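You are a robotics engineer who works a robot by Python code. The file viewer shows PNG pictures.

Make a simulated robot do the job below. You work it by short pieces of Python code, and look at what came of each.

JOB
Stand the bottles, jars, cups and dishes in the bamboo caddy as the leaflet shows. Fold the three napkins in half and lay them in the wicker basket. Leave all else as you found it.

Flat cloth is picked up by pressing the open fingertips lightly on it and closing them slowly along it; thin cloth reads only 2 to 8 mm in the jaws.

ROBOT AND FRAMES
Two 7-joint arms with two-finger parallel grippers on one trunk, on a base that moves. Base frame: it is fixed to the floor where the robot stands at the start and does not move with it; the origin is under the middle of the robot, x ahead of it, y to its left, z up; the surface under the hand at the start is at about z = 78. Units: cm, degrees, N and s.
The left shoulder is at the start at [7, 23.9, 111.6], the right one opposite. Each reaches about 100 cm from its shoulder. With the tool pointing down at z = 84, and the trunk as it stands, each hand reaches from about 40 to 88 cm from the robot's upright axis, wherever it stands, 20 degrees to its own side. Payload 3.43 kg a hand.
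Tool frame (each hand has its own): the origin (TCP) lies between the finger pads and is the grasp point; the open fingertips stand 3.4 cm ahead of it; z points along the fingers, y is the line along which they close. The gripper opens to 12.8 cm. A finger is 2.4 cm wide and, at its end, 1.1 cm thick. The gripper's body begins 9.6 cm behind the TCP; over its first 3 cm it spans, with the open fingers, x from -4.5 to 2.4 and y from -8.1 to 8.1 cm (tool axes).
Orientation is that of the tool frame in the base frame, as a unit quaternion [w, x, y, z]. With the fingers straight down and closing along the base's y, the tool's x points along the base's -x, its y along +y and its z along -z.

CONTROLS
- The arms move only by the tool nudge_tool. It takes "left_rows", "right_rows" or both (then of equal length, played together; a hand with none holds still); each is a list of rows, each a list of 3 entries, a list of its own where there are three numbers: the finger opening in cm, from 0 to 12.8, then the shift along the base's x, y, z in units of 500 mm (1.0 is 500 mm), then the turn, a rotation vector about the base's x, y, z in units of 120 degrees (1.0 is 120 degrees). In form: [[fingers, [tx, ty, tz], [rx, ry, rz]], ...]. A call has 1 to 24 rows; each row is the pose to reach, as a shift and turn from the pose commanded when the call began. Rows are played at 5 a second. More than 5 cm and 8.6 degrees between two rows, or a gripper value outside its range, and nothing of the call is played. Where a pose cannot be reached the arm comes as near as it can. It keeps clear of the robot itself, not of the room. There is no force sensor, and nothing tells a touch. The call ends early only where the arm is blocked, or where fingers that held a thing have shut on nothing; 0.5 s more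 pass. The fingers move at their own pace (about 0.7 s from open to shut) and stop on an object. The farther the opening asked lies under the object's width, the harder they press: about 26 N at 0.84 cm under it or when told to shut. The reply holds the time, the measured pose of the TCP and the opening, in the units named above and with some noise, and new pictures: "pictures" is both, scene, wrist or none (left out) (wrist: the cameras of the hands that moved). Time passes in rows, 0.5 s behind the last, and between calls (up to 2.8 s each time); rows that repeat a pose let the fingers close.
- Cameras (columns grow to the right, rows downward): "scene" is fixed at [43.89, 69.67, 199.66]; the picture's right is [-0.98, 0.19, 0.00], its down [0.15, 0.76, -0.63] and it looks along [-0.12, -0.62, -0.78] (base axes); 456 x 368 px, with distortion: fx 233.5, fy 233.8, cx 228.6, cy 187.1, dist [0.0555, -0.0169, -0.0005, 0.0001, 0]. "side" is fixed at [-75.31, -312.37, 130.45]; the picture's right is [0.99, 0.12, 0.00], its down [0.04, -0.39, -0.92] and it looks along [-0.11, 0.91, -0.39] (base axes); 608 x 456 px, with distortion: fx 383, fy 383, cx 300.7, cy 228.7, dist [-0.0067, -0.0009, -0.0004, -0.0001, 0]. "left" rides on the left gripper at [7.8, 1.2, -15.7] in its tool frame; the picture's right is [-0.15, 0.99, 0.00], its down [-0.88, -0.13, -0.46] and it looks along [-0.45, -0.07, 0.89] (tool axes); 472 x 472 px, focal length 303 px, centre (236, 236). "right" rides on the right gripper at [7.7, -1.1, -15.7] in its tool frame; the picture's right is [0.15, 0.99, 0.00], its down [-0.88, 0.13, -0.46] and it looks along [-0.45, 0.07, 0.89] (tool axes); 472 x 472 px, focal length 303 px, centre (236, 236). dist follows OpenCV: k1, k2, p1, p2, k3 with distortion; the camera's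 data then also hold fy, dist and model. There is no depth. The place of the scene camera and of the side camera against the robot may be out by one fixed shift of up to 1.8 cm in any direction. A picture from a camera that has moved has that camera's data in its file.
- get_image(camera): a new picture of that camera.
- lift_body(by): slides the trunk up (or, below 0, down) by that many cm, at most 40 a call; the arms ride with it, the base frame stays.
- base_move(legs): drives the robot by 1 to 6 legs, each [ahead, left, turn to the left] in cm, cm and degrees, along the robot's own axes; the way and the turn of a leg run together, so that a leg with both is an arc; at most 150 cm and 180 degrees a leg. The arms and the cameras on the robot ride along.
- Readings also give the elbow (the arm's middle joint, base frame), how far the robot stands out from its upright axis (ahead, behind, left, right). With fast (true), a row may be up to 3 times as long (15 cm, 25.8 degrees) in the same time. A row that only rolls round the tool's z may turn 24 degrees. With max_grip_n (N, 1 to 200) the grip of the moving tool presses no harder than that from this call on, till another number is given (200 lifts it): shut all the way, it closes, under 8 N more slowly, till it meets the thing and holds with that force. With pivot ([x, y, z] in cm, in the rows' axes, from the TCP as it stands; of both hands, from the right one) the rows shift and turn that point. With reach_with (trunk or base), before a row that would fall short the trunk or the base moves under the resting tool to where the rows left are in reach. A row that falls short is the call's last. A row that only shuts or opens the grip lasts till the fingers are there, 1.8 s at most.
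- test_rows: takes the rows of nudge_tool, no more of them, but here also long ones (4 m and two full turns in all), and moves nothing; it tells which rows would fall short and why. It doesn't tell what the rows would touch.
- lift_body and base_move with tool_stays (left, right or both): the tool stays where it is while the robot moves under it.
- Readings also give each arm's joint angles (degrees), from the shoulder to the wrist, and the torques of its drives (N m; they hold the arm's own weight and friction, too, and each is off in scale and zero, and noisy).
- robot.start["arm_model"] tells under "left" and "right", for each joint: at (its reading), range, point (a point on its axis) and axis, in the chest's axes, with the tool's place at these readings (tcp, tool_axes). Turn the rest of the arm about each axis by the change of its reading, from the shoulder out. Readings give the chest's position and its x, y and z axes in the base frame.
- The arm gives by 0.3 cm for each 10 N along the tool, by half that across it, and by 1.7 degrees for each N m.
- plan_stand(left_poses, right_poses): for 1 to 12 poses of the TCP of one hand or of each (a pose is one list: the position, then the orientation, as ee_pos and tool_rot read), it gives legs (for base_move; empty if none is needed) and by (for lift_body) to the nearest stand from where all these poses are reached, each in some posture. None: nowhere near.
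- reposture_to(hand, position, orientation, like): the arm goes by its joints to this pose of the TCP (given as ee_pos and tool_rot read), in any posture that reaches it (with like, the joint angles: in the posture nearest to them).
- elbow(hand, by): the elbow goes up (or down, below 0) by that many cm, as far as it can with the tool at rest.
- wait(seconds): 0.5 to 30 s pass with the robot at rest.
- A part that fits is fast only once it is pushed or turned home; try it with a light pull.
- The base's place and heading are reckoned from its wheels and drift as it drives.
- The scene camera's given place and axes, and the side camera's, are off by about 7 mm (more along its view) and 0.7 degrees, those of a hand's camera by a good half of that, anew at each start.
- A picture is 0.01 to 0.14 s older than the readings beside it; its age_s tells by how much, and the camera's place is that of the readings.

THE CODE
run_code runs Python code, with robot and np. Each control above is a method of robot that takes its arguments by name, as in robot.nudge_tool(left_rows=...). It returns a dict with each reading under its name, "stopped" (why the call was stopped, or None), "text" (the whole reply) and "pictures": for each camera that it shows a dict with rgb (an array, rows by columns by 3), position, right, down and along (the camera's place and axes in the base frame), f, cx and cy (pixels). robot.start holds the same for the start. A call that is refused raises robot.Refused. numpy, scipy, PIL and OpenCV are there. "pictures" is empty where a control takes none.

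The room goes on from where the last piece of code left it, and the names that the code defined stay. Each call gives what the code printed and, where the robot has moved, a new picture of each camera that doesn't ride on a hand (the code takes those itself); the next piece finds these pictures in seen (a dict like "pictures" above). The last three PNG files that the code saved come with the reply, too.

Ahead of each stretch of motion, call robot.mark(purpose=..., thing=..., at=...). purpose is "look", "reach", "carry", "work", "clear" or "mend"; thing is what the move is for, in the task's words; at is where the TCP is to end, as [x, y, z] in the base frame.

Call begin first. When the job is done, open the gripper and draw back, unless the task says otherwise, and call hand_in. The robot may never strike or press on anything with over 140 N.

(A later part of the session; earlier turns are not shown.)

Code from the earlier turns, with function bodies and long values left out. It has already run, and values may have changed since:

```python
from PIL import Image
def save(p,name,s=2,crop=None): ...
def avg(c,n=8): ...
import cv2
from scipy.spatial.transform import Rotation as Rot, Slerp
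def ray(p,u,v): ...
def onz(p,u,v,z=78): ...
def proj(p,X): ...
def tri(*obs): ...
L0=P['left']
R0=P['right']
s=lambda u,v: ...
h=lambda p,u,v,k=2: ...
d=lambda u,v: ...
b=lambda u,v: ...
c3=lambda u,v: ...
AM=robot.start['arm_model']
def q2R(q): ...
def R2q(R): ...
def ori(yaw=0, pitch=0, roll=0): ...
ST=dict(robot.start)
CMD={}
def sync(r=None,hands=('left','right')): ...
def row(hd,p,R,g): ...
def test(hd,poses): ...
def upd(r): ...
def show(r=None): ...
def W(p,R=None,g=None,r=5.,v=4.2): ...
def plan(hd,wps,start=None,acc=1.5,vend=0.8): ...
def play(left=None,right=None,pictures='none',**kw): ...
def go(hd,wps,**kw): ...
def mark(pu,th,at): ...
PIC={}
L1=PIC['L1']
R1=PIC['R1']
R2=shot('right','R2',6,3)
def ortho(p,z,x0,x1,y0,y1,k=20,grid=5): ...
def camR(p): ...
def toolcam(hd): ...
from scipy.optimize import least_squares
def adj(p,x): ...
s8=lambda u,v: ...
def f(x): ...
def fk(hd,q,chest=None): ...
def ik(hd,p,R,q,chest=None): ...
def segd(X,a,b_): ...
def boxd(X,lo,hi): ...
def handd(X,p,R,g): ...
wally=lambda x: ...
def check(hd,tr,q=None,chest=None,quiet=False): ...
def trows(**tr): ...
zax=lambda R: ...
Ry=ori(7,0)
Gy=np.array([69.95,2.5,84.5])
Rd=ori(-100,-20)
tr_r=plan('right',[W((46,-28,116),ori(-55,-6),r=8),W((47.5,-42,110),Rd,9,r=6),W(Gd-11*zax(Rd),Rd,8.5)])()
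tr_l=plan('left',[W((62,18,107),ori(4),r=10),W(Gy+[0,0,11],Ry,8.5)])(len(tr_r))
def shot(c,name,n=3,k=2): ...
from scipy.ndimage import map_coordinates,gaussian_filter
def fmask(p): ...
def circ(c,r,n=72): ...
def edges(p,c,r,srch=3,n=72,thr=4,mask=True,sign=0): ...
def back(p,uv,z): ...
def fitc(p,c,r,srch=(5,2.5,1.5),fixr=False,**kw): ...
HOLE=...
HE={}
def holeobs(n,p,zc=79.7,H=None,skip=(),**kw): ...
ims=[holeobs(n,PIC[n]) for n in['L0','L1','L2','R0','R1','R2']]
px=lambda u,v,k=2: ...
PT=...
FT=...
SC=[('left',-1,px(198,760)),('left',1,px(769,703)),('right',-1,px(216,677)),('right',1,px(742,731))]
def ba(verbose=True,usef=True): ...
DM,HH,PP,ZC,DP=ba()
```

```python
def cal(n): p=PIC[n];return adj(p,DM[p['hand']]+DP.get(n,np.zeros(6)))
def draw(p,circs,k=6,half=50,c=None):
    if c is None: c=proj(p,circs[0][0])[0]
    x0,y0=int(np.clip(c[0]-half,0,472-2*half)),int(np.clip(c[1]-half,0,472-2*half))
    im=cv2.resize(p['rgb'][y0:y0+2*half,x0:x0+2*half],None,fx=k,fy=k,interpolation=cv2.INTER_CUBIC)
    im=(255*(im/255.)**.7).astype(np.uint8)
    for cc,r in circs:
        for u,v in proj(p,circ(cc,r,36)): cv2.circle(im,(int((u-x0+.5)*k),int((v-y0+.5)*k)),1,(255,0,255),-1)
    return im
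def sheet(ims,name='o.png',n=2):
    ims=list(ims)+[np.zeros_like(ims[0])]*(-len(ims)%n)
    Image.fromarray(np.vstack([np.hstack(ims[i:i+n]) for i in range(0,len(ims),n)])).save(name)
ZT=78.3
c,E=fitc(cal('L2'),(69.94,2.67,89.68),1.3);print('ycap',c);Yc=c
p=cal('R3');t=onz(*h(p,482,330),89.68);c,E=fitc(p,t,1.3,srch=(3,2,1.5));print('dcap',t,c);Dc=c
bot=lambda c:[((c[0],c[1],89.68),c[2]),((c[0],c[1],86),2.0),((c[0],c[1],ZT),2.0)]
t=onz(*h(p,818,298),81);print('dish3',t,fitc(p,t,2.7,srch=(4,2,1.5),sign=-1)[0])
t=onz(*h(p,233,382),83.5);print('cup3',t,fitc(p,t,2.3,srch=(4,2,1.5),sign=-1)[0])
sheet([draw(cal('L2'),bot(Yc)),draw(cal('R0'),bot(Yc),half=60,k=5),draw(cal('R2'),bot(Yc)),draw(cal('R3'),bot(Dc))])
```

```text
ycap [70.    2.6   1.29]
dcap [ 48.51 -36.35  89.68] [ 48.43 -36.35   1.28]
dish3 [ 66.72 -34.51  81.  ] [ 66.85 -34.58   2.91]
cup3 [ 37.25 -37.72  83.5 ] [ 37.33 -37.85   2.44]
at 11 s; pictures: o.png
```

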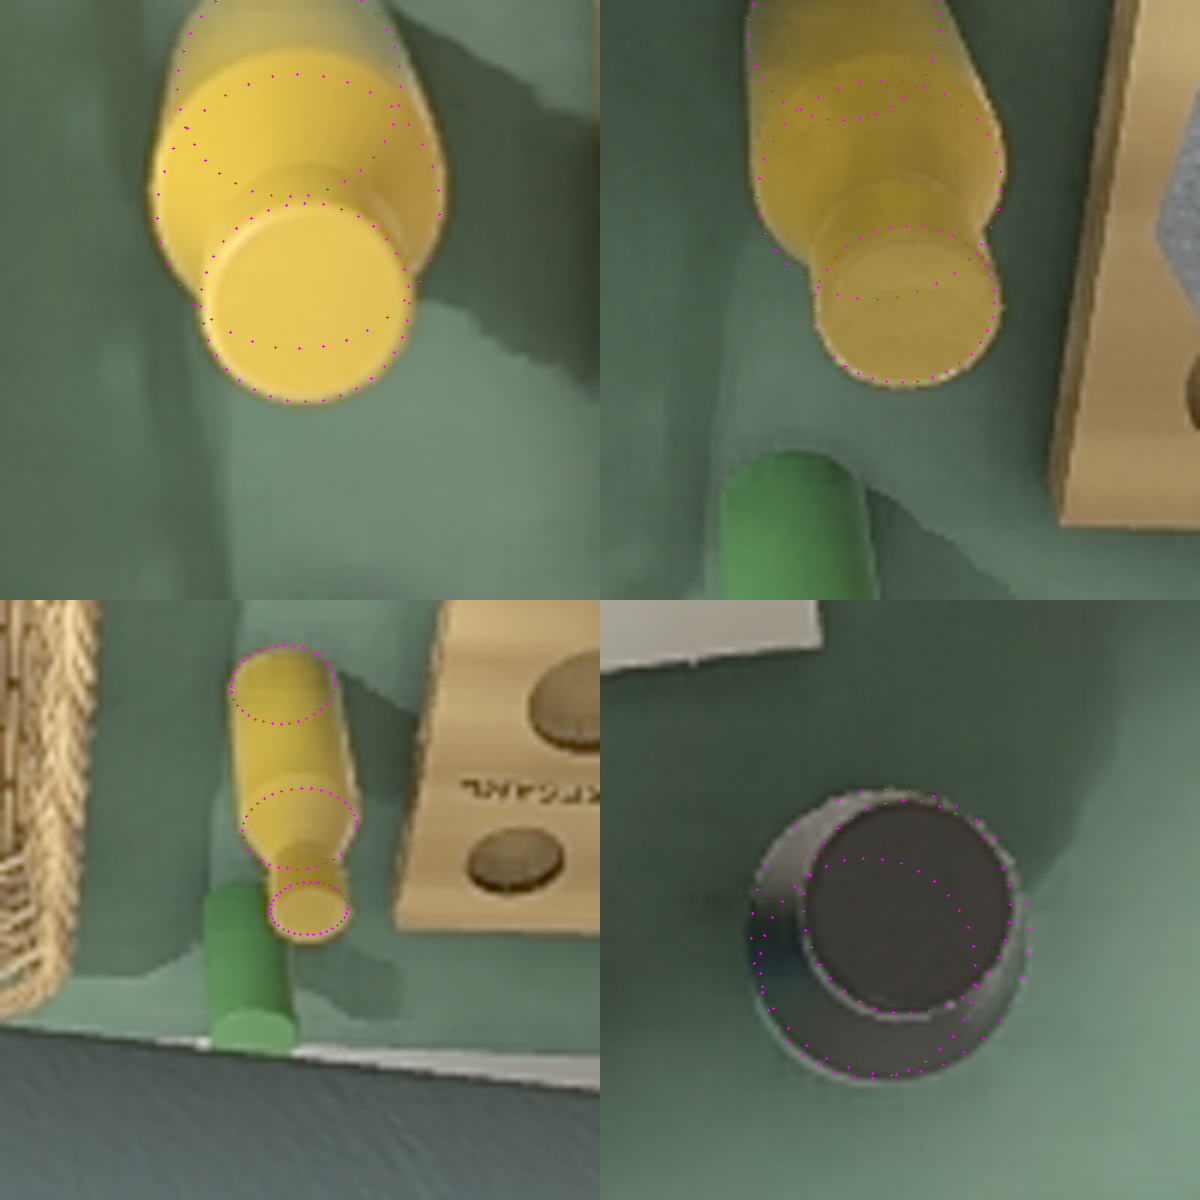

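```python
def grip(n=1,force=None,**g):
    kw={} if force is None else dict(max_grip_n=force)
    return play(**{hd:[(CMD[hd][0],CMD[hd][1],v)]*n for hd,v in g.items()},**kw)
def both(l,r_):
    a=plan('left',l);b_=plan('right',r_);n=max(len(a()),len(b_()));return dict(left=a(n),right=b_(n))
Gy=np.array([69.97,2.63,84.7]);Gd=np.array([48.43,-36.35,84.7])
tr=both([W(Gy,Ry,6.5,v=2.5)],[W(Gd,Rd,6.5,v=2.5)])
check('right',tr['right'])
mark('reach','yellow bottle and dark bottle',Gy)
play(**tr)
L3=shot('left','L3',k=0);R4=shot('right','R4',k=0)
c,E=fitc(cal('L3'),(69.97,2.63,89.68),1.3,srch=(8,4,2));print(c)
c2,E=fitc(cal('R4'),(48.43,-36.35,89.68),1.3,srch=(8,4,2));print(c2)
sheet([draw(cal('L3'),bot([69.97,2.63,1.29]),k=3,half=110,c=(236,240)),draw(cal('R4'),bot(Dc),k=3,half=110,c=(236,240))])
```

```text
right 6 rows; leaflet-hand 2.0 leaflet-arm 7.4 wall-elbow 99.0 ikerr 0.00 q [ 73.  72. -96. 114. -91.  56. -42.] elbow [ 22. -64. 118.]
left at [69.81, 2.56, 84.99] err [-0.16 -0.07  0.29] 0.5 open 6.39 elbow [49.9, 26.7, 122.5] chest z 123.85 t 12.8
right at [48.21, -36.47, 84.95] err [-0.22 -0.12  0.25] 0.1 open 6.48 elbow [21.8, -64.0, 119.6] chest z 123.85 t 12.8
[70.27  2.68  1.32]
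[ 48.47 -36.43   1.31]
at 13 s; pictures: scene, side, o.png
```

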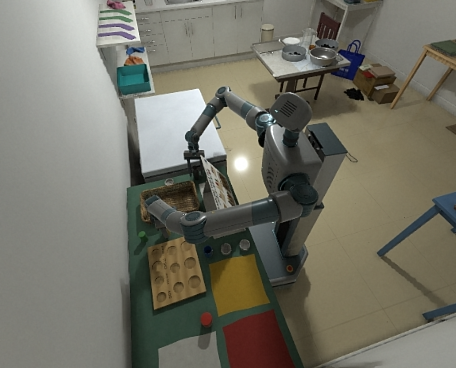

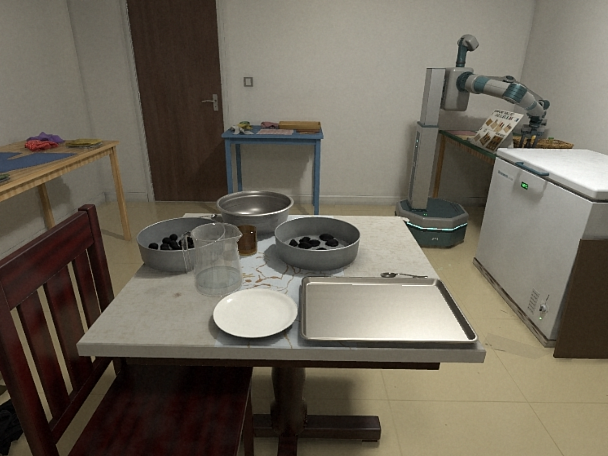

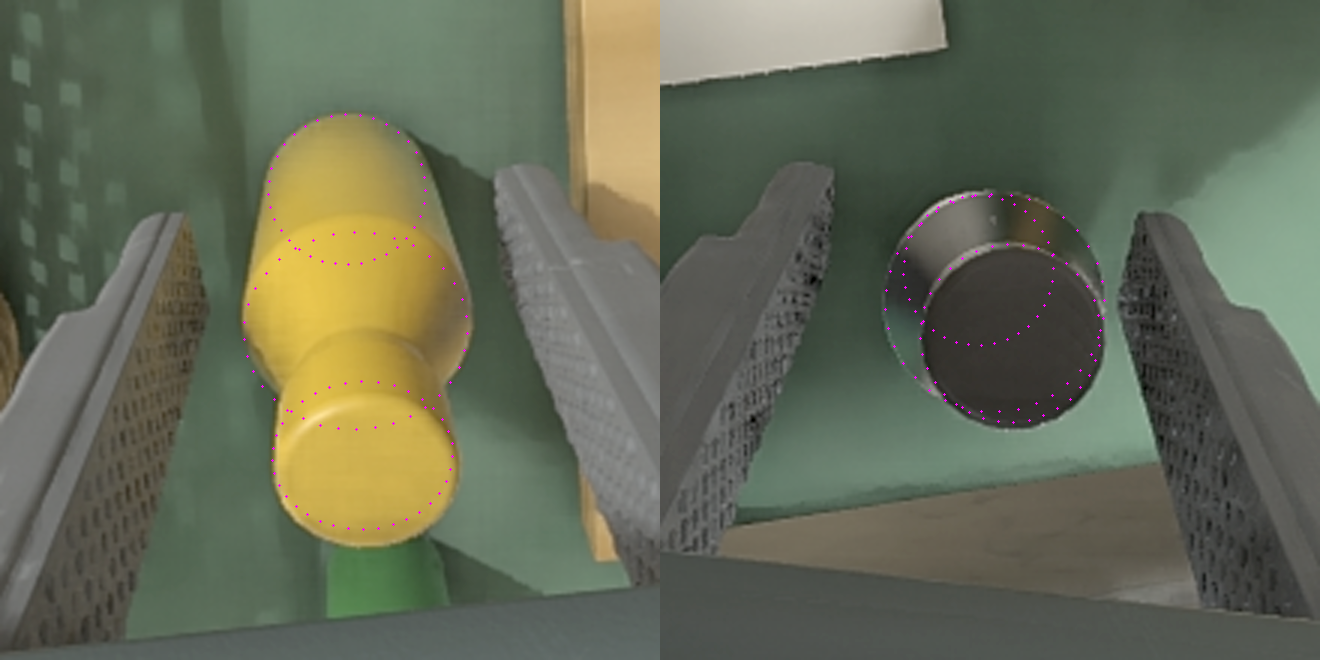

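```python
PT['ytop']['L3']=proj(cal('L3'),(c[0],c[1],89.68))[0]
PT['ytop']['L2']=proj(cal('L2'),(Yc[0],Yc[1],89.68))[0]
PT['dtop']={'R3':proj(cal('R3'),(Dc[0],Dc[1],89.68))[0],'R4':proj(cal('R4'),(c2[0],c2[1],89.68))[0]}
for n in('L3',): holeobs(n,cal(n),ZC,HH)
DM,HH,PP,ZC,DP=ba(False);print(HH,PP)
mark('work','yellow bottle and dark bottle',Gy)
r=grip(force=18,left=0,right=0);print(r['text'])
L4=shot('left','L4',k=0);R5=shot('right','R5',k=0)
zt=PP['ytop'][2]
c,E=fitc(cal('L4'),(*PP['ytop'][:2],zt),1.3,srch=(8,4,2));print(c)
c2,E=fitc(cal('R5'),(48.43,-36.35,zt),1.3,srch=(8,4,2));print(c2)
bot=lambda c:[((c[0],c[1],zt),c[2]),((c[0],c[1],85.7),2.05),((c[0],c[1],ZT),2.05)]
sheet([draw(cal('L4'),bot(c),k=3,half=110,c=(236,240)),draw(cal('R5'),bot(c2),k=3,half=110,c=(236,240))])
```

```text
L3 c3 [67.36 13.93  2.59] 72
L3 d3 [59.43 12.89  3.07] 32

cost 30.60298196747972 
mount [-0.24  0.17  0.47 -0.07 -0.07 -0.22  0.08  0.09 -0.08 -0.23  0.17  0.16] 
   sd [0.03 0.12 0.23 0.13 0.1  0.1  0.04 0.12 0.23 0.12 0.1  0.1 ] 
finger [  1.15  -1.12   2.97   0.14   2.25   3.01 -10.94] zc 80.40099858807528 0.2480506644657811
{'soy': array([72.99, 36.43,  2.27]), 'vin': array([73.97, 28.79,  2.28]), 'chi': array([75.  , 20.95,  2.67]), 'ses': array([75.95, 13.23,  1.98]), 'c1': array([64.76, 33.66,  2.56]), 'c2': array([66.04, 23.73,  2.58]), 'c3': array([67.3 , 13.84,  2.58]), 'd1': array([56.82, 32.66,  3.08]), 'd2': array([58.12, 22.73,  3.08]), 'd3': array([59.39, 12.82,  3.08])} {'cadA': array([51.6 , 38.06, 80.39]), 'cadB': array([55.72,  6.3 , 80.37]), 'cadC': array([80.38,  9.55, 80.4 ]), 'ytop': array([69.82,  2.62, 90.09]), 'gtop': array([81.6 ,  3.46, 86.08]), 'yc1': array([47.5 , 49.71, 78.59]), 'yc2': array([48.79, 24.74, 78.46]), 'rc': array([46.31, 54.03, 79.52]), 'wc':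 array([49.75, 55.  , 78.66]), 'tabR': array([ 27.99, -44.22,  78.33]), 'lfBR': array([ 28.67, -32.42,  79.06]), 'dtop': array([ 48.44, -36.37,  89.98])}
left at [69.9, 2.53, 84.96] err [-0.07 -0.1   0.26] 0.4 open 4.12 elbow [49.9, 26.6, 122.4] chest z 123.85 t 14.4
right at [48.28, -36.5, 84.92] err [-0.15 -0.15  0.22] 0.1 open 4.12 elbow [21.91, -64.0, 119.6] chest z 123.85 t 14.4
time: 14.4
left_ee_pos: [69.9, 2.53, 84.96]
left_tool_rot: [0.0, -0.062, 0.998, 0.003]
left_opening: 4.12
left_joint angles: [90.0, 7.4, -117.1, 66.5, 101.2, -65.4, 63.8]
left_joint torques: [31.57, 0.82, 9.2, -2.51, 0.29, 0.09, 0.13]
left_elbow: [49.9, 26.6, 122.4]
right_ee_pos: [48.28, -36.5, 84.92]
right_tool_rot: [-0.112, 0.754, 0.633, 0.133]
right_opening: 4.12
right_joint angles: [76.2, 73.2, -100.8, 114.8, -90.4, 54.3, -42.2]
right_joint torques: [14.64, 2.78, 9.78, 1.27, -0.26, 0.64, -0.18]
right_elbow: [21.91, -64.0, 119.6]
left joints allow a turn about the tool's z of: [230.0, -110.0]
right joints allow a turn about the tool's z of: [210.0, -130.0]
trunk travel left (down, up): [-71.6, 22.4]
robot x, y, heading: [-0.24, -0.06, -0.0]
stands out: [76.0, 30.0, 35.0, 72.0]
chest position: [0.49, -0.2, 123.85]
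chest axes: [[1.0, 0.0001, -0.004], [0.0, 1.0, 0.0016], [0.004, -0.0016, 1.0]]
[70.    2.53  1.29]
[ 48.21 -36.32   1.27]
at 14 s; pictures: scene, side, o.png
```

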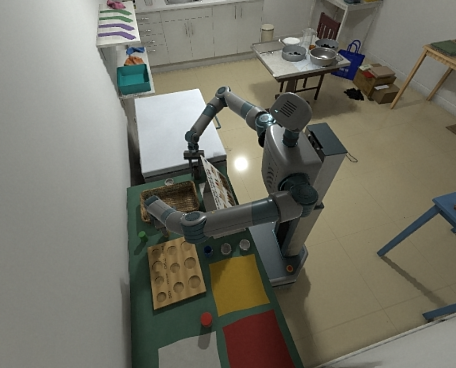

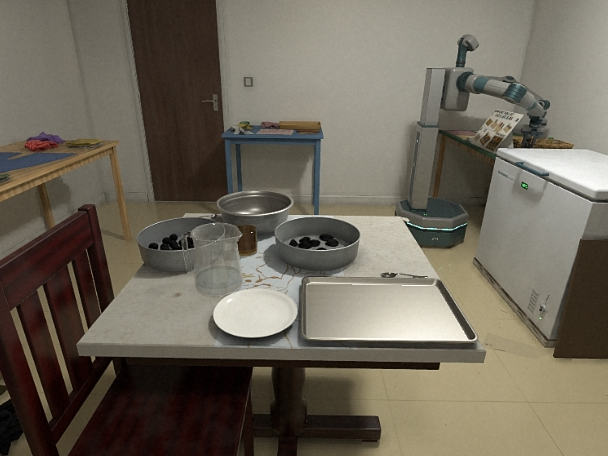

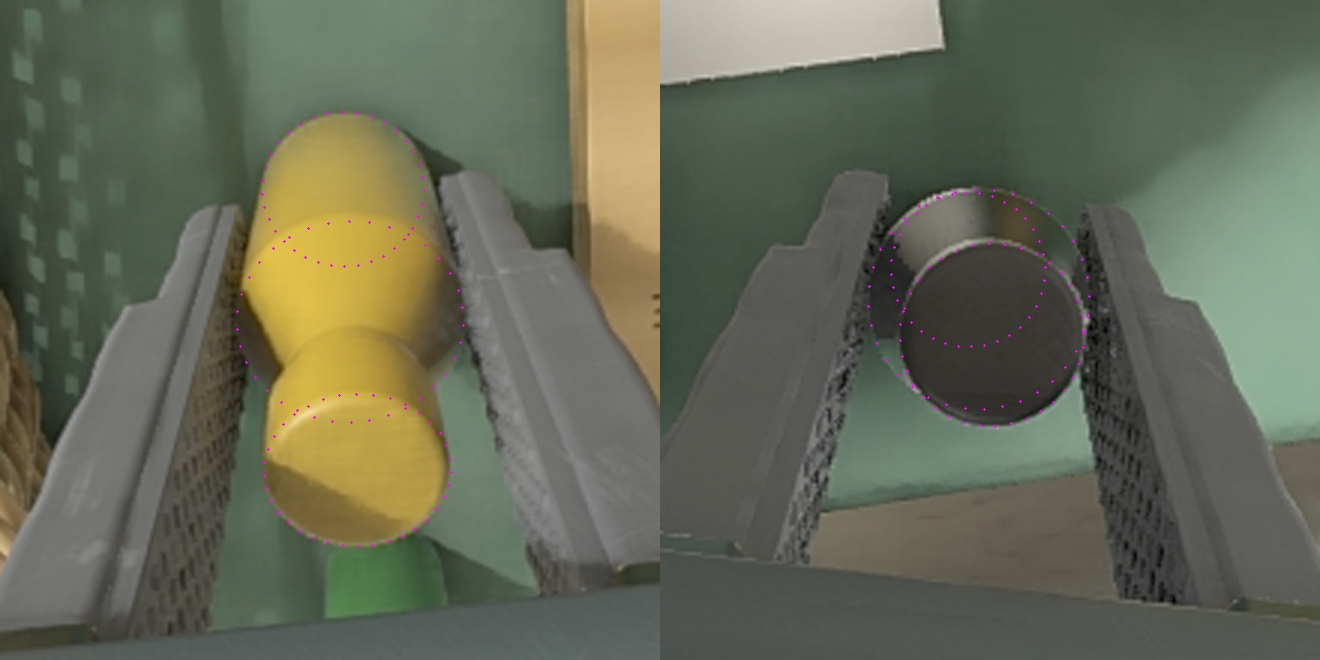

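```python
OBJ={}
def meas(hd): return np.array(ST[hd+'_ee_pos'],float),q2R(ST[hd+'_tool_rot'])
def held(hd,base):
    p,R=meas(hd);OBJ[hd]=(R.inv().apply(np.array(base)-p),R);print('in hand',OBJ[hd][0])
def yawed(hd,d): return Rot.from_euler('z',d,degrees=True)*OBJ[hd][1]
def tcp_for(hd,base,R): return np.array(base,float)-R.apply(OBJ[hd][0])
held('left',(c[0],c[1],ZT));held('right',(c2[0],c2[1],ZT));sync()
CMD['left'][2]=CMD['right'][2]=0
Rl=yawed('left',0);T=tcp_for('left',(*HH['vin'][:2],ZC+1.0),Rl)
Rr=yawed('right',-50)
pl=CMD['left'][0];pr=CMD['right'][0]
tr=both([W(pl+[0,0,7],Rl,r=4),W(T+[0,0,3.5],r=3),W(T,v=2)],[W(pr+[1,-1.5,9],r=5),W((58,-36,99),yawed('right',-25),r=8),W((64,-22,100),Rr)])
check('left',tr['left']);check('right',tr['right']);trows(**tr)
mark('carry','yellow bottle',T)
play(**tr)
L5=shot('left','L5');R6=shot('right','R6')
```

```text
in hand [-0.1  -0.06  6.66]
in hand [-2.11 -0.09  6.28]
left 11 rows; leaflet-hand 18.9 leaflet-arm 16.8 wall-elbow 33.8 ikerr 0.02 q [  92.   30. -117.   65.  103.  -67.   39.] elbow [ 46.  43. 124.]
right 11 rows; leaflet-hand 2.0 leaflet-arm 8.1 wall-elbow 99.0 ikerr 0.00 q [  92.   48.  -95.  110. -101.   69.   34.] elbow [ 38. -54. 124.]
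every row is in reach
left at [73.88, 28.71, 88.06] err [ 0.01 -0.09 -0.  ] 0.2 open 4.12 elbow [45.4, 43.2, 124.4] chest z 123.61 t 18.0
right at [63.99, -21.96, 100.0] err [-0.01  0.04  0.  ] 0.2 open 4.12 elbow [37.7, -54.0, 124.3] chest z 123.61 t 18.0
at 18 s; pictures: scene, side, L5.png, R6.png
```

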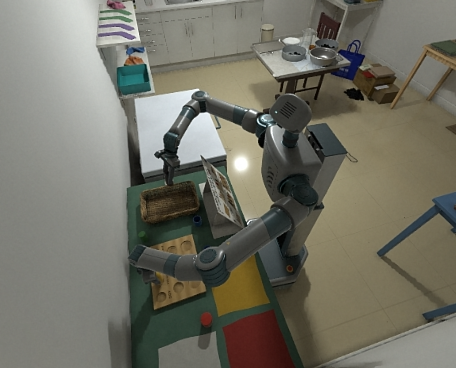

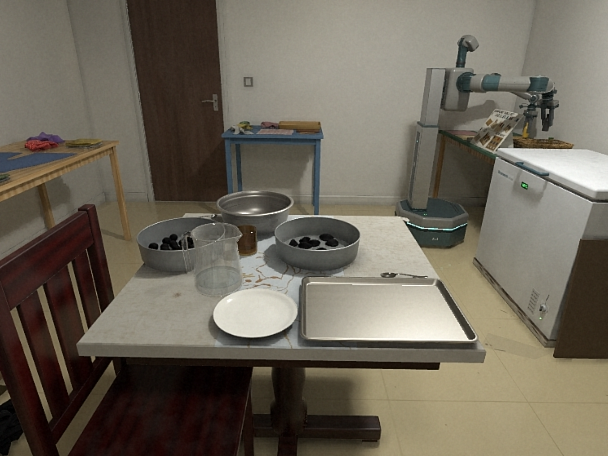

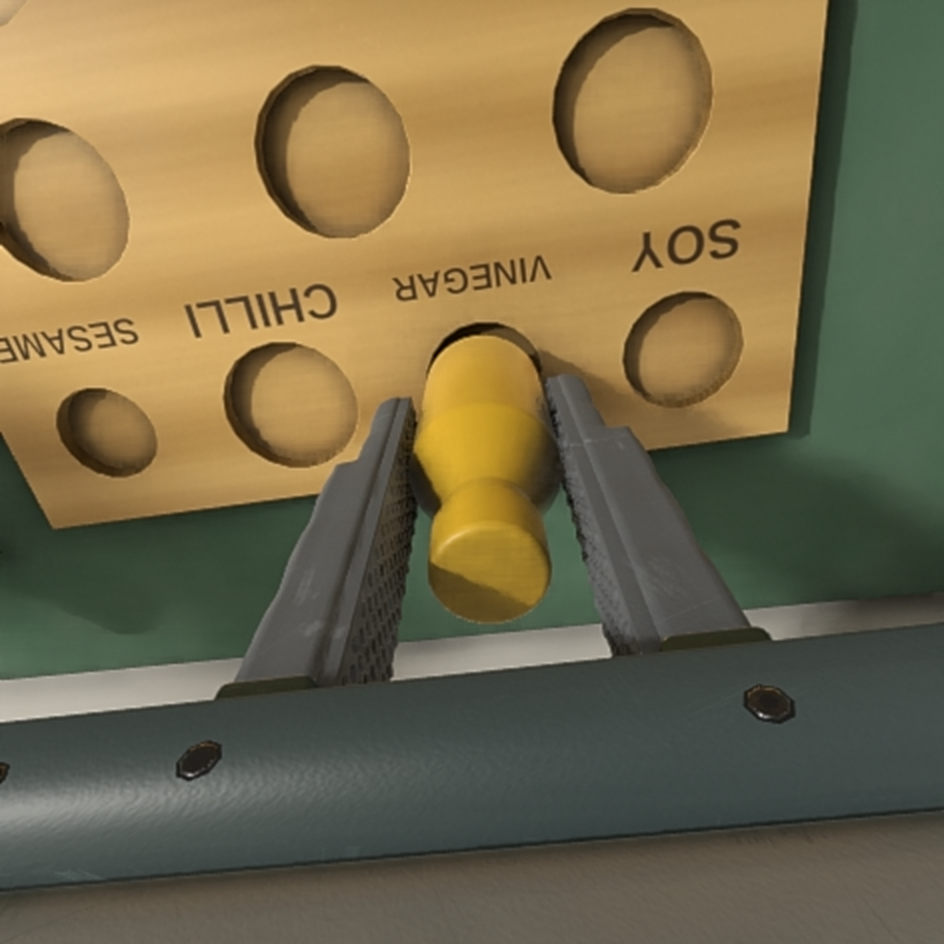

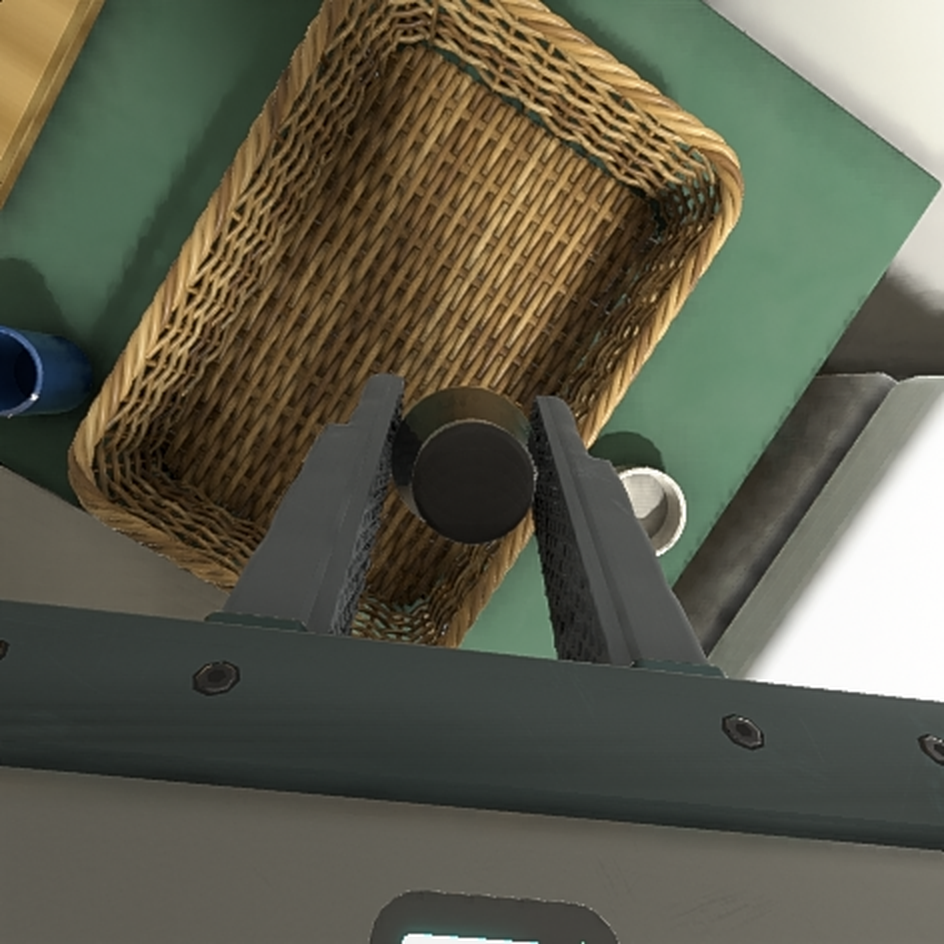

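```python
im=holeobs('L5',cal('L5'),ZC,HH,skip=('vin',))
PT['cadC']['L5']=px(52,528);PT['cadD']={'L5':px(788,432),'L1':px(472,646)}
DM,HH,PP,ZC,DP=ba(False);print(HH,PP,DP['L5'])
p=cal('L5');b0=meas('left')[0]+meas('left')[1].apply(OBJ['left'][0]);print('base',b0)
cc,_=fitc(p,b0+[0,0,zt-ZT],1.3);print('cap',cc)
sheet([draw(p,[(b0,2.05),((*HH['vin'][:2],ZC),HH['vin'][2])]),draw(p,[((*HH['c2'][:2],z),HH['c2'][2]) for z in(ZC,ZC-1,ZC-2)]),draw(p,[((*HH['ses'][:2],z),HH['ses'][2]) for z in(ZC,ZC-1,ZC-2)]),draw(cal('R0'),[((*HH['d3'][:2],z),HH['d3'][2]) for z in(ZC,ZC-1,ZC-2)])])
```

```text
L5 soy [73.   36.51  2.28] 68
L5 chi [74.98 21.02  2.69] 48
L5 ses [75.97 13.27  1.99] 72
L5 c1 [64.78 33.74  2.58] 72
L5 c2 [66.04 23.82  2.58] 72
L5 c3 [67.31 13.9   2.59] 49

cost 41.84690028755717 
mount [-0.25  0.18  0.48 -0.03 -0.02 -0.22  0.09  0.1  -0.08 -0.2   0.18  0.16] 
   sd [0.03 0.11 0.23 0.11 0.08 0.09 0.04 0.11 0.23 0.11 0.1  0.09] 
finger [  1.15  -1.12   2.98   0.14   2.28   2.99 -10.97] zc 80.37246308836352 0.24151762422904485
{'soy': array([72.97, 36.47,  2.28]), 'vin': array([73.96, 28.84,  2.28]), 'chi': array([74.96, 20.99,  2.68]), 'ses': array([75.94, 13.26,  1.98]), 'c1': array([64.76, 33.7 ,  2.57]), 'c2': array([66.03, 23.78,  2.58]), 'c3': array([67.3 , 13.87,  2.58]), 'd1': array([56.81, 32.7 ,  3.07]), 'd2': array([58.11, 22.77,  3.08]), 'd3': array([59.37, 12.85,  3.08])} {'cadA': array([51.59, 38.09, 80.36]), 'cadB': array([55.7 ,  6.33, 80.34]), 'cadC': array([80.38,  9.55, 80.4 ]), 'ytop': array([69.82,  2.64, 90.09]), 'gtop': array([81.57,  3.48, 86.12]), 'yc1': array([47.51, 49.75, 78.51]), 'yc2': array([48.77, 24.79, 78.45]), 'rc': array([46.32, 54.08, 79.42]), 'wc': array([49.76, 55.05, 78.58]), 'tabR': array([ 27.99, -44.22,  78.31]), 'lfBR': array([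 28.67, -32.42,  79.04]), 'dtop': array([ 48.44, -36.36,  89.98]), 'cadD': array([76.43, 41.29, 80.37])} [-0.04 -0.02  0.04  0.03 -0.   -0.01]
base [73.97 28.69 81.4 ]
cap [73.87 28.67  1.26]
at 18 s; pictures: o.png
```

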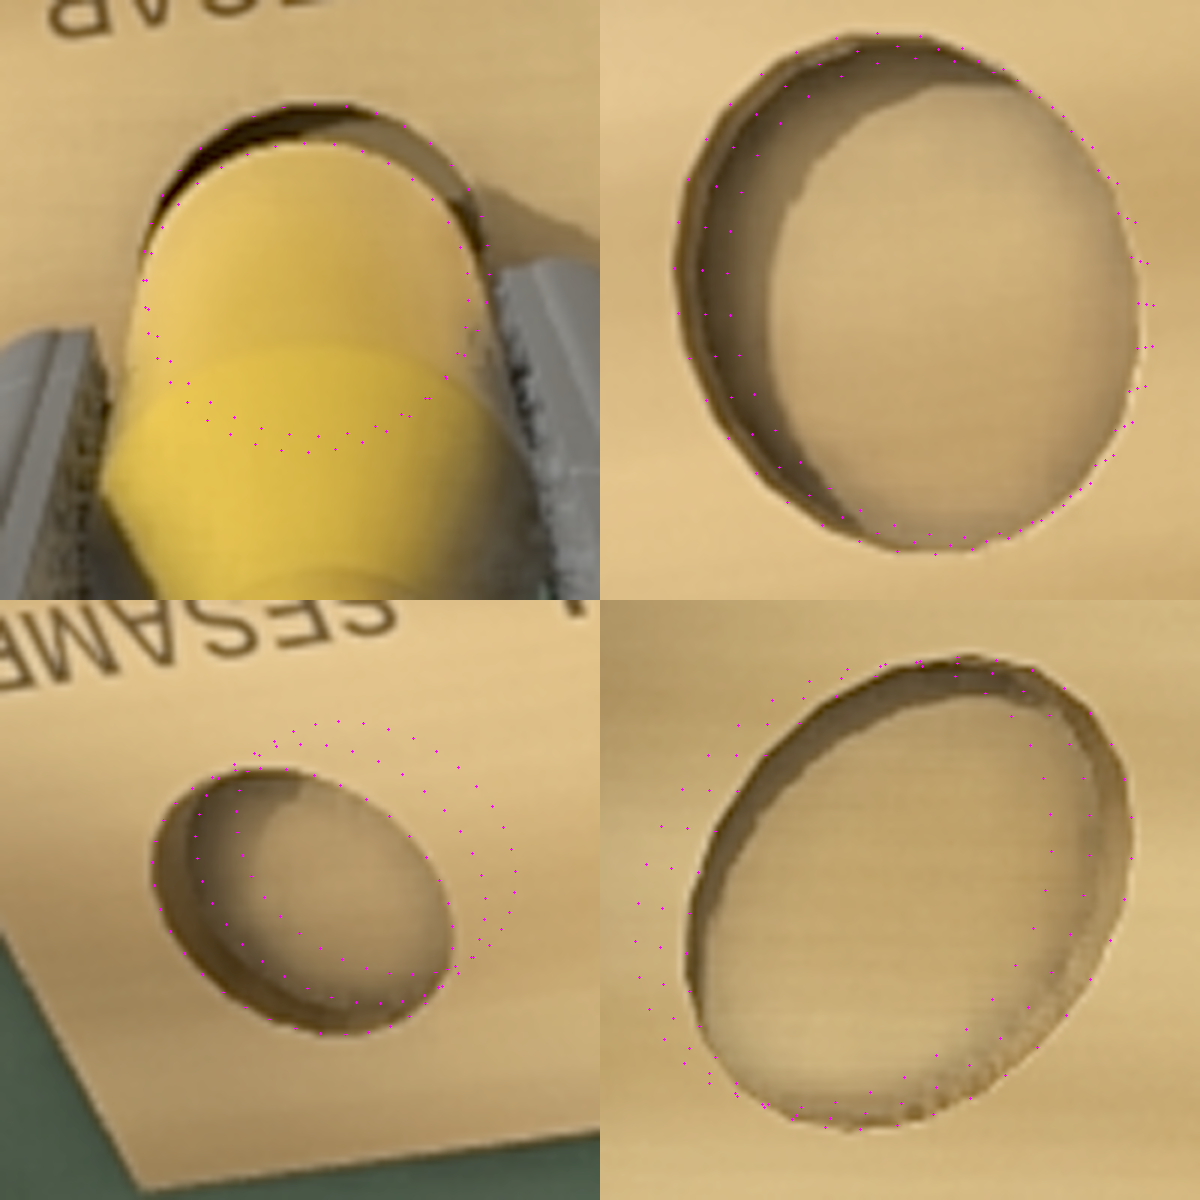

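```python
ZF=ZC-0.8
def objbase(hd): p,R=meas(hd);return p+R.apply(OBJ[hd][0])
def lower(hd,target,v=1.0):
    sync(hands=[hd]);d=np.array(target)-objbase(hd);p=CMD[hd][0];print('shift',d)
    tq=np.array(ST[hd+'_joint torques'])
    go(hd,[W(p+[d[0],d[1],-.4],v=v,r=.3),W(p+d,v=v)]);print('base now',objbase(hd),'dtorque',np.array(ST[hd+'_joint torques'])-tq)
mark('carry','yellow bottle',tcp_for('left',(*HH['vin'][:2],ZF),Rl))
lower('left',(HH['vin'][0]+.03,HH['vin'][1],ZF-.08))
shot('left','L6',k=0);p=cal('L6');b0=objbase('left')
cc,_=fitc(p,b0+[0,0,zt-ZT],1.3);print('cap',cc)
sheet([draw(p,[(b0,2.05),((*HH['vin'][:2],ZC),HH['vin'][2])]),draw(p,[(b0+[0,0,zt-ZT],1.28)])])
```

```text
shift [ 0.02  0.15 -1.91]
left at [73.91, 28.89, 86.1] err [ 0.01  0.03 -0.05] 0.1 open 4.12 elbow [45.5, 42.9, 123.1] chest z 123.61 t 18.8
base now [74.   28.87 79.44] dtorque [-0.42  0.95  0.49  0.44 -0.11  0.18 -0.05]
cap [73.95 28.87  1.27]
at 19 s; pictures: scene, side, o.png
```

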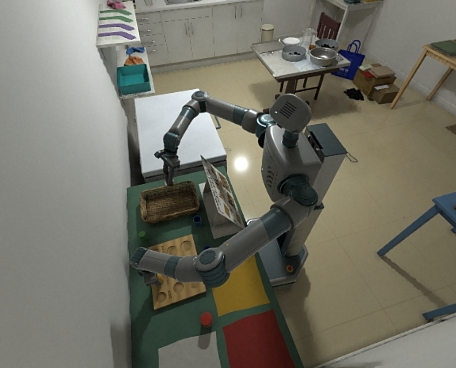

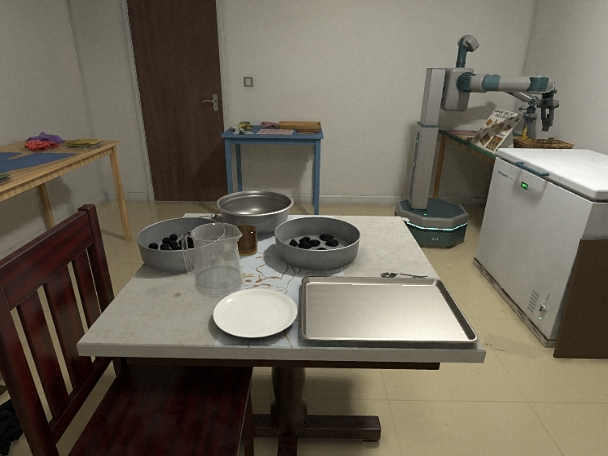

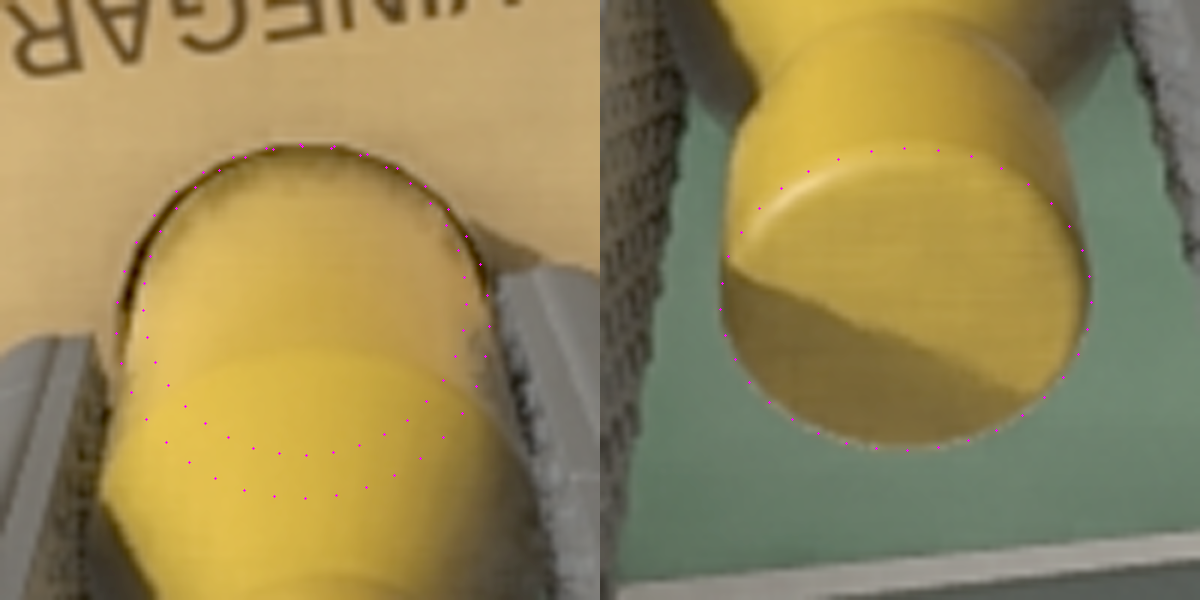

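```python
def swivel(hd,p,R,q,chest,step=6,n=25):
    out=[];rg=np.array(AM[hd]['range'])
    q0,e=ik(hd,p,R,q,chest)
    for sg in(1,-1):
        q=q0.copy();prev=None;seq=[]
        for i in range(n):
            P_,R_,pts,ax=fk(hd,q,chest);J=np.vstack([np.cross(ax,P_-pts).T,ax.T*20]);nv=np.linalg.svd(J)[2][-1]
            nv=nv*sg*np.sign(nv[2]) if prev is None else nv*np.sign(nv@prev);prev=nv
            q,e=ik(hd,p,R,q+nv*step*1.6,chest)
            if e>.1 or (q<=rg[:,0]+.5).any() or (q>=rg[:,1]-.5).any():break
            seq.append((fk(hd,q,chest)[2][3].round(0),q.round(0)))
        out=seq[::-1]+[(fk(hd,q0,chest)[2][3].round(0),q0.round(0))] if sg==1 else out+seq
    return out
ch=np.array(ST['chest position'])
for by,p in [(18,(52.8,50.9,84)),(18,(33,72,81.5)),(30,(33,72,81.5))]:
    print(by,p)
    for e,q in swivel('left',np.array(p),ori(7),[110,60,-115,105,100,-75,35],ch+[0,by,0])[::2]: print('  ',e,q)
```

```text
18 (52.8, 50.9, 84)
   [26. 69. 96.] [  30.   41.  -29.  111.   54. -113.   46.]
   [ 27.  72. 101.] [  37.   48.  -41.  111.   60. -105.   51.]
   [ 28.  74. 105.] [ 45.  53. -54. 111.  65. -97.  56.]
   [ 30.  75. 109.] [ 54.  56. -68. 111.  69. -89.  59.]
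   [ 31.  76. 113.] [ 64.  57. -82. 111.  72. -82.  61.]
   [ 32.  76. 117.] [ 75.  57. -96. 111.  75. -76.  63.]
   [ 34.  76. 120.] [  85.   56. -110.  111.   78.  -69.   65.]
   [ 35.  74. 124.] [  95.   53. -124.  111.   81.  -61.   66.]
   [ 37.  72. 128.] [ 104.   49. -137.  111.   85.  -52.   68.]
18 (33, 72, 81.5)
   [ 29.  75. 139.] [-50. 130. -24. 121.  53. -11.  81.]
   [ 27.  77. 138.] [-47. 125. -22. 121.  64. -16.  67.]
   [ 22.  80. 136.] [-41. 118. -20. 121.  71. -25.  56.]
   [ 16.  83. 133.] [-32. 108. -20. 121.  73. -37.  49.]
   [ 12.  84. 129.] [-20. 101. -25. 121.  73. -46.  45.]
   [ 10.  84. 127.] [ -6.  97. -35. 121.  73. -52.  43.]
   [  9.  85. 126.] [  8.  95. -47. 121.  72. -54.  42.]
   [  9.  85. 125.] [ 23.  94. -60. 121.  72. -56.  41.]
   [  8.  85. 124.] [ 37.  94. -73. 121.  72. -57.  40.]
   [  8.  85. 124.] [ 51.  94. -87. 121.  72. -58.  40.]
   [  7.  85. 123.] [  64.   94. -100.  121.   71.  -59.   39.]
   [  7.  85. 123.] [  78.   94. -113.  121.   71.  -61.   39.]
   [  6.  85. 122.] [  92.   95. -126.  121.   71.  -62.   38.]
   [  6.  85. 121.] [ 107.   96. -138.  121.   71.  -64.   38.]
30 (33, 72, 81.5)
   [ 4. 85. 94.] [ -13.   46.    7.  134.   52. -112.   35.]
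   [  5.  90. 100.] [ -14.   57.    0.  134.   56. -101.   44.]
   [  7.  93. 107.] [-13.  67.  -9. 134.  59. -90.  50.]
   [  9.  95. 111.] [ -6.  75. -21. 134.  60. -82.  55.]
   [ 11.  96. 114.] [  4.  80. -35. 134.  61. -77.  58.]
   [ 12.  96. 116.] [ 16.  82. -49. 134.  61. -73.  60.]
   [ 12.  96. 117.] [ 29.  83. -63. 134.  61. -71.  62.]
   [ 13.  96. 118.] [ 42.  84. -77. 134.  61. -70.  63.]
   [ 14.  96. 119.] [ 55.  84. -91. 134.  61. -68.  63.]
   [ 14.  96. 120.] [  68.   84. -105.  134.   61.  -66.   64.]
   [ 15.  96. 121.] [  81.   83. -119.  134.   61.  -65.   65.]
   [ 16.  96. 122.] [  94.   82. -133.  134.   60.  -62.   67.]
at 19 s; pictures: none, as the robot has not moved
```

```python
def release(hd,g,dz=-.08):
    p,R,_=CMD[hd];g0=ST[hd+'_opening']
    return [(p+[0,0,dz],R,g0+.6),(p+[0,0,dz],R,g)]
Rred=ori(7,12);Gr=np.array([52.8,50.9,83.6]);Hr=Gr-12*zax(Rred)
Z=Rot.from_euler('z',-15,degrees=True);b=np.array([-.24,-.06,0])
ride=Z.apply(Hr-b-[0,8,0])+b;print(ride)
rel=release('left',6.5);p=CMD['left'][0]
tr=rel+plan('left',[W(p+[-1,0,6],r=4),W(ride,Z*Rred,8.5)],start=rel[-1])()
check('left',tr)
mark('clear','yellow bottle',ride)
play(left=tr)
L7=shot('left','L7')
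```

```text
[59.64 28.06 95.34]
left 9 rows; leaflet-hand 16.8 leaflet-arm 20.9 wall-elbow 21.4 ikerr 0.02 q [ 107.   49. -123.  113.   82.  -61.   57.] elbow [ 37.  54. 131.]
left at [59.6, 28.05, 95.37] err [-0.04 -0.01  0.03] 0.6 open 8.32 elbow [36.1, 54.7, 130.9] chest z 123.54 t 21.7
at 22 s; pictures: scene, side, L7.png
```

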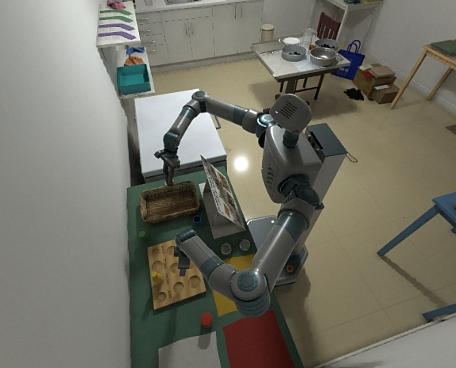

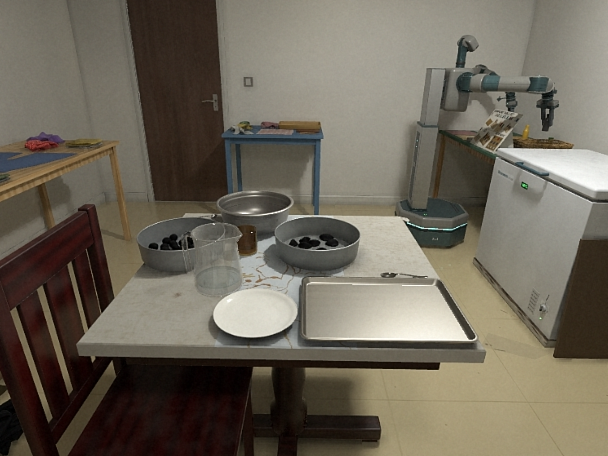

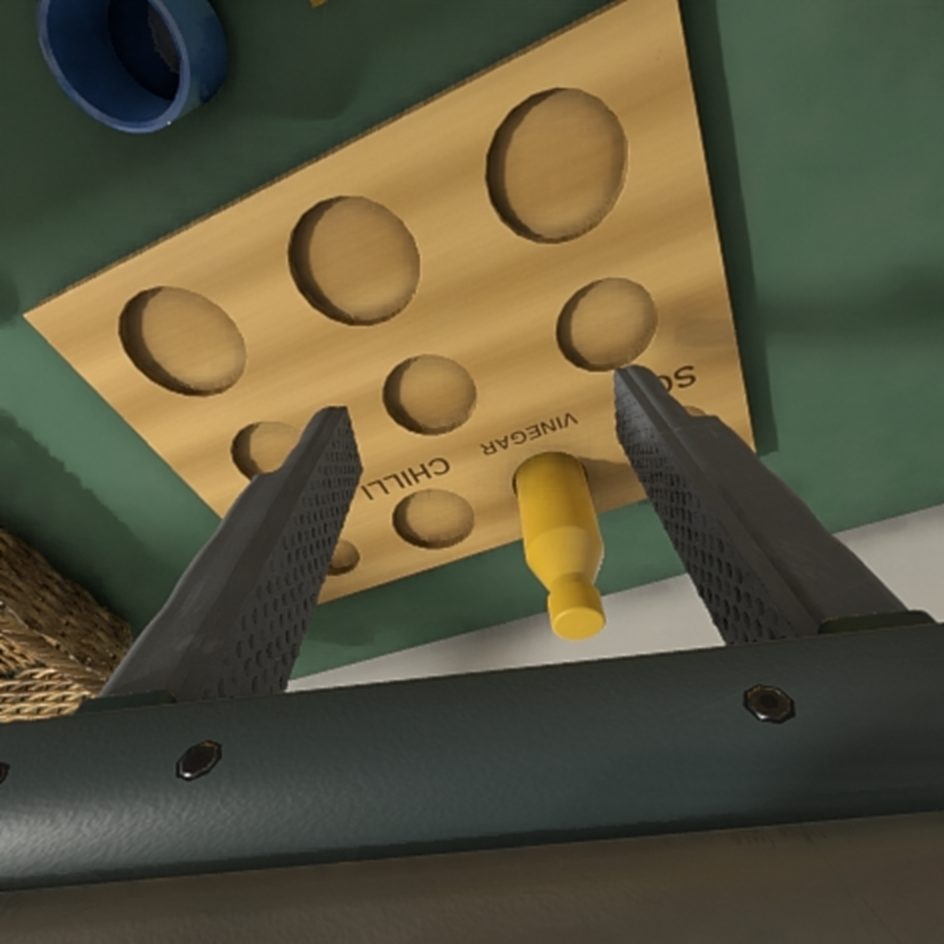

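```python
holeobs('L7',cal('L7'),ZC,HH,skip=('vin','soy','ses'))
PT['cadB']['L7']=px(24,315)
DM,HH,PP,ZC,DP=ba(False);print(HH)
S3=avg('scene',10)
mark('carry','dark bottle',[68,3,100])
r=upd(robot.base_move(legs=[[1,6,17]]));show();sync()
L8=shot('left','L8');R7=shot('right','R7')
```

```text
L7 chi [74.86 21.02  2.67] 72
L7 c1 [64.67 33.73  2.57] 58
L7 c2 [65.93 23.82  2.57] 71
L7 d1 [56.75 32.73  3.07] 72
L7 d2 [58.01 22.81  3.07] 72
L7 d3 [59.27 12.9   3.07] 72

cost 50.29846485289815 
mount [-0.25  0.17  0.57  0.01 -0.02 -0.25  0.08  0.08  0.02 -0.18  0.19  0.13] 
   sd [0.03 0.11 0.2  0.09 0.07 0.09 0.04 0.11 0.21 0.1  0.09 0.09] 
finger [  1.15  -1.12   3.04   0.13   2.26   2.99 -10.88] zc 80.25994444776119 0.2115235601627104
{'soy': array([72.98, 36.48,  2.28]), 'vin': array([73.96, 28.85,  2.28]), 'chi': array([74.96, 21.  ,  2.68]), 'ses': array([75.95, 13.27,  1.98]), 'c1': array([64.76, 33.72,  2.57]), 'c2': array([66.03, 23.79,  2.58]), 'c3': array([67.3 , 13.88,  2.58]), 'd1': array([56.82, 32.71,  3.07]), 'd2': array([58.1 , 22.78,  3.08]), 'd3': array([59.37, 12.85,  3.08])}
t 23.5 stopped None
  left [48.77, 50.67, 95.34] [0.107, -0.077, 0.991, 0.007] open 8.32 elbow [18.5, 69.1, 130.9] q [107.4, 49.5, -122.1, 114.3, 81.6, -61.4, 57.7]
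  right [67.7, 4.16, 100.04] [-0.068, 0.903, 0.394, 0.159] open 4.12 elbow [52.1, -34.3, 124.2] q [91.6, 48.7, -94.0, 110.6, -101.3, 70.2, 34.0]
  chest [0.61, 6.43, 123.54] base [0.08, 6.13, 17.0] out [68.0, 30.0, 63.0, 61.0]
at 24 s; pictures: scene, side, L8.png, R7.png
```

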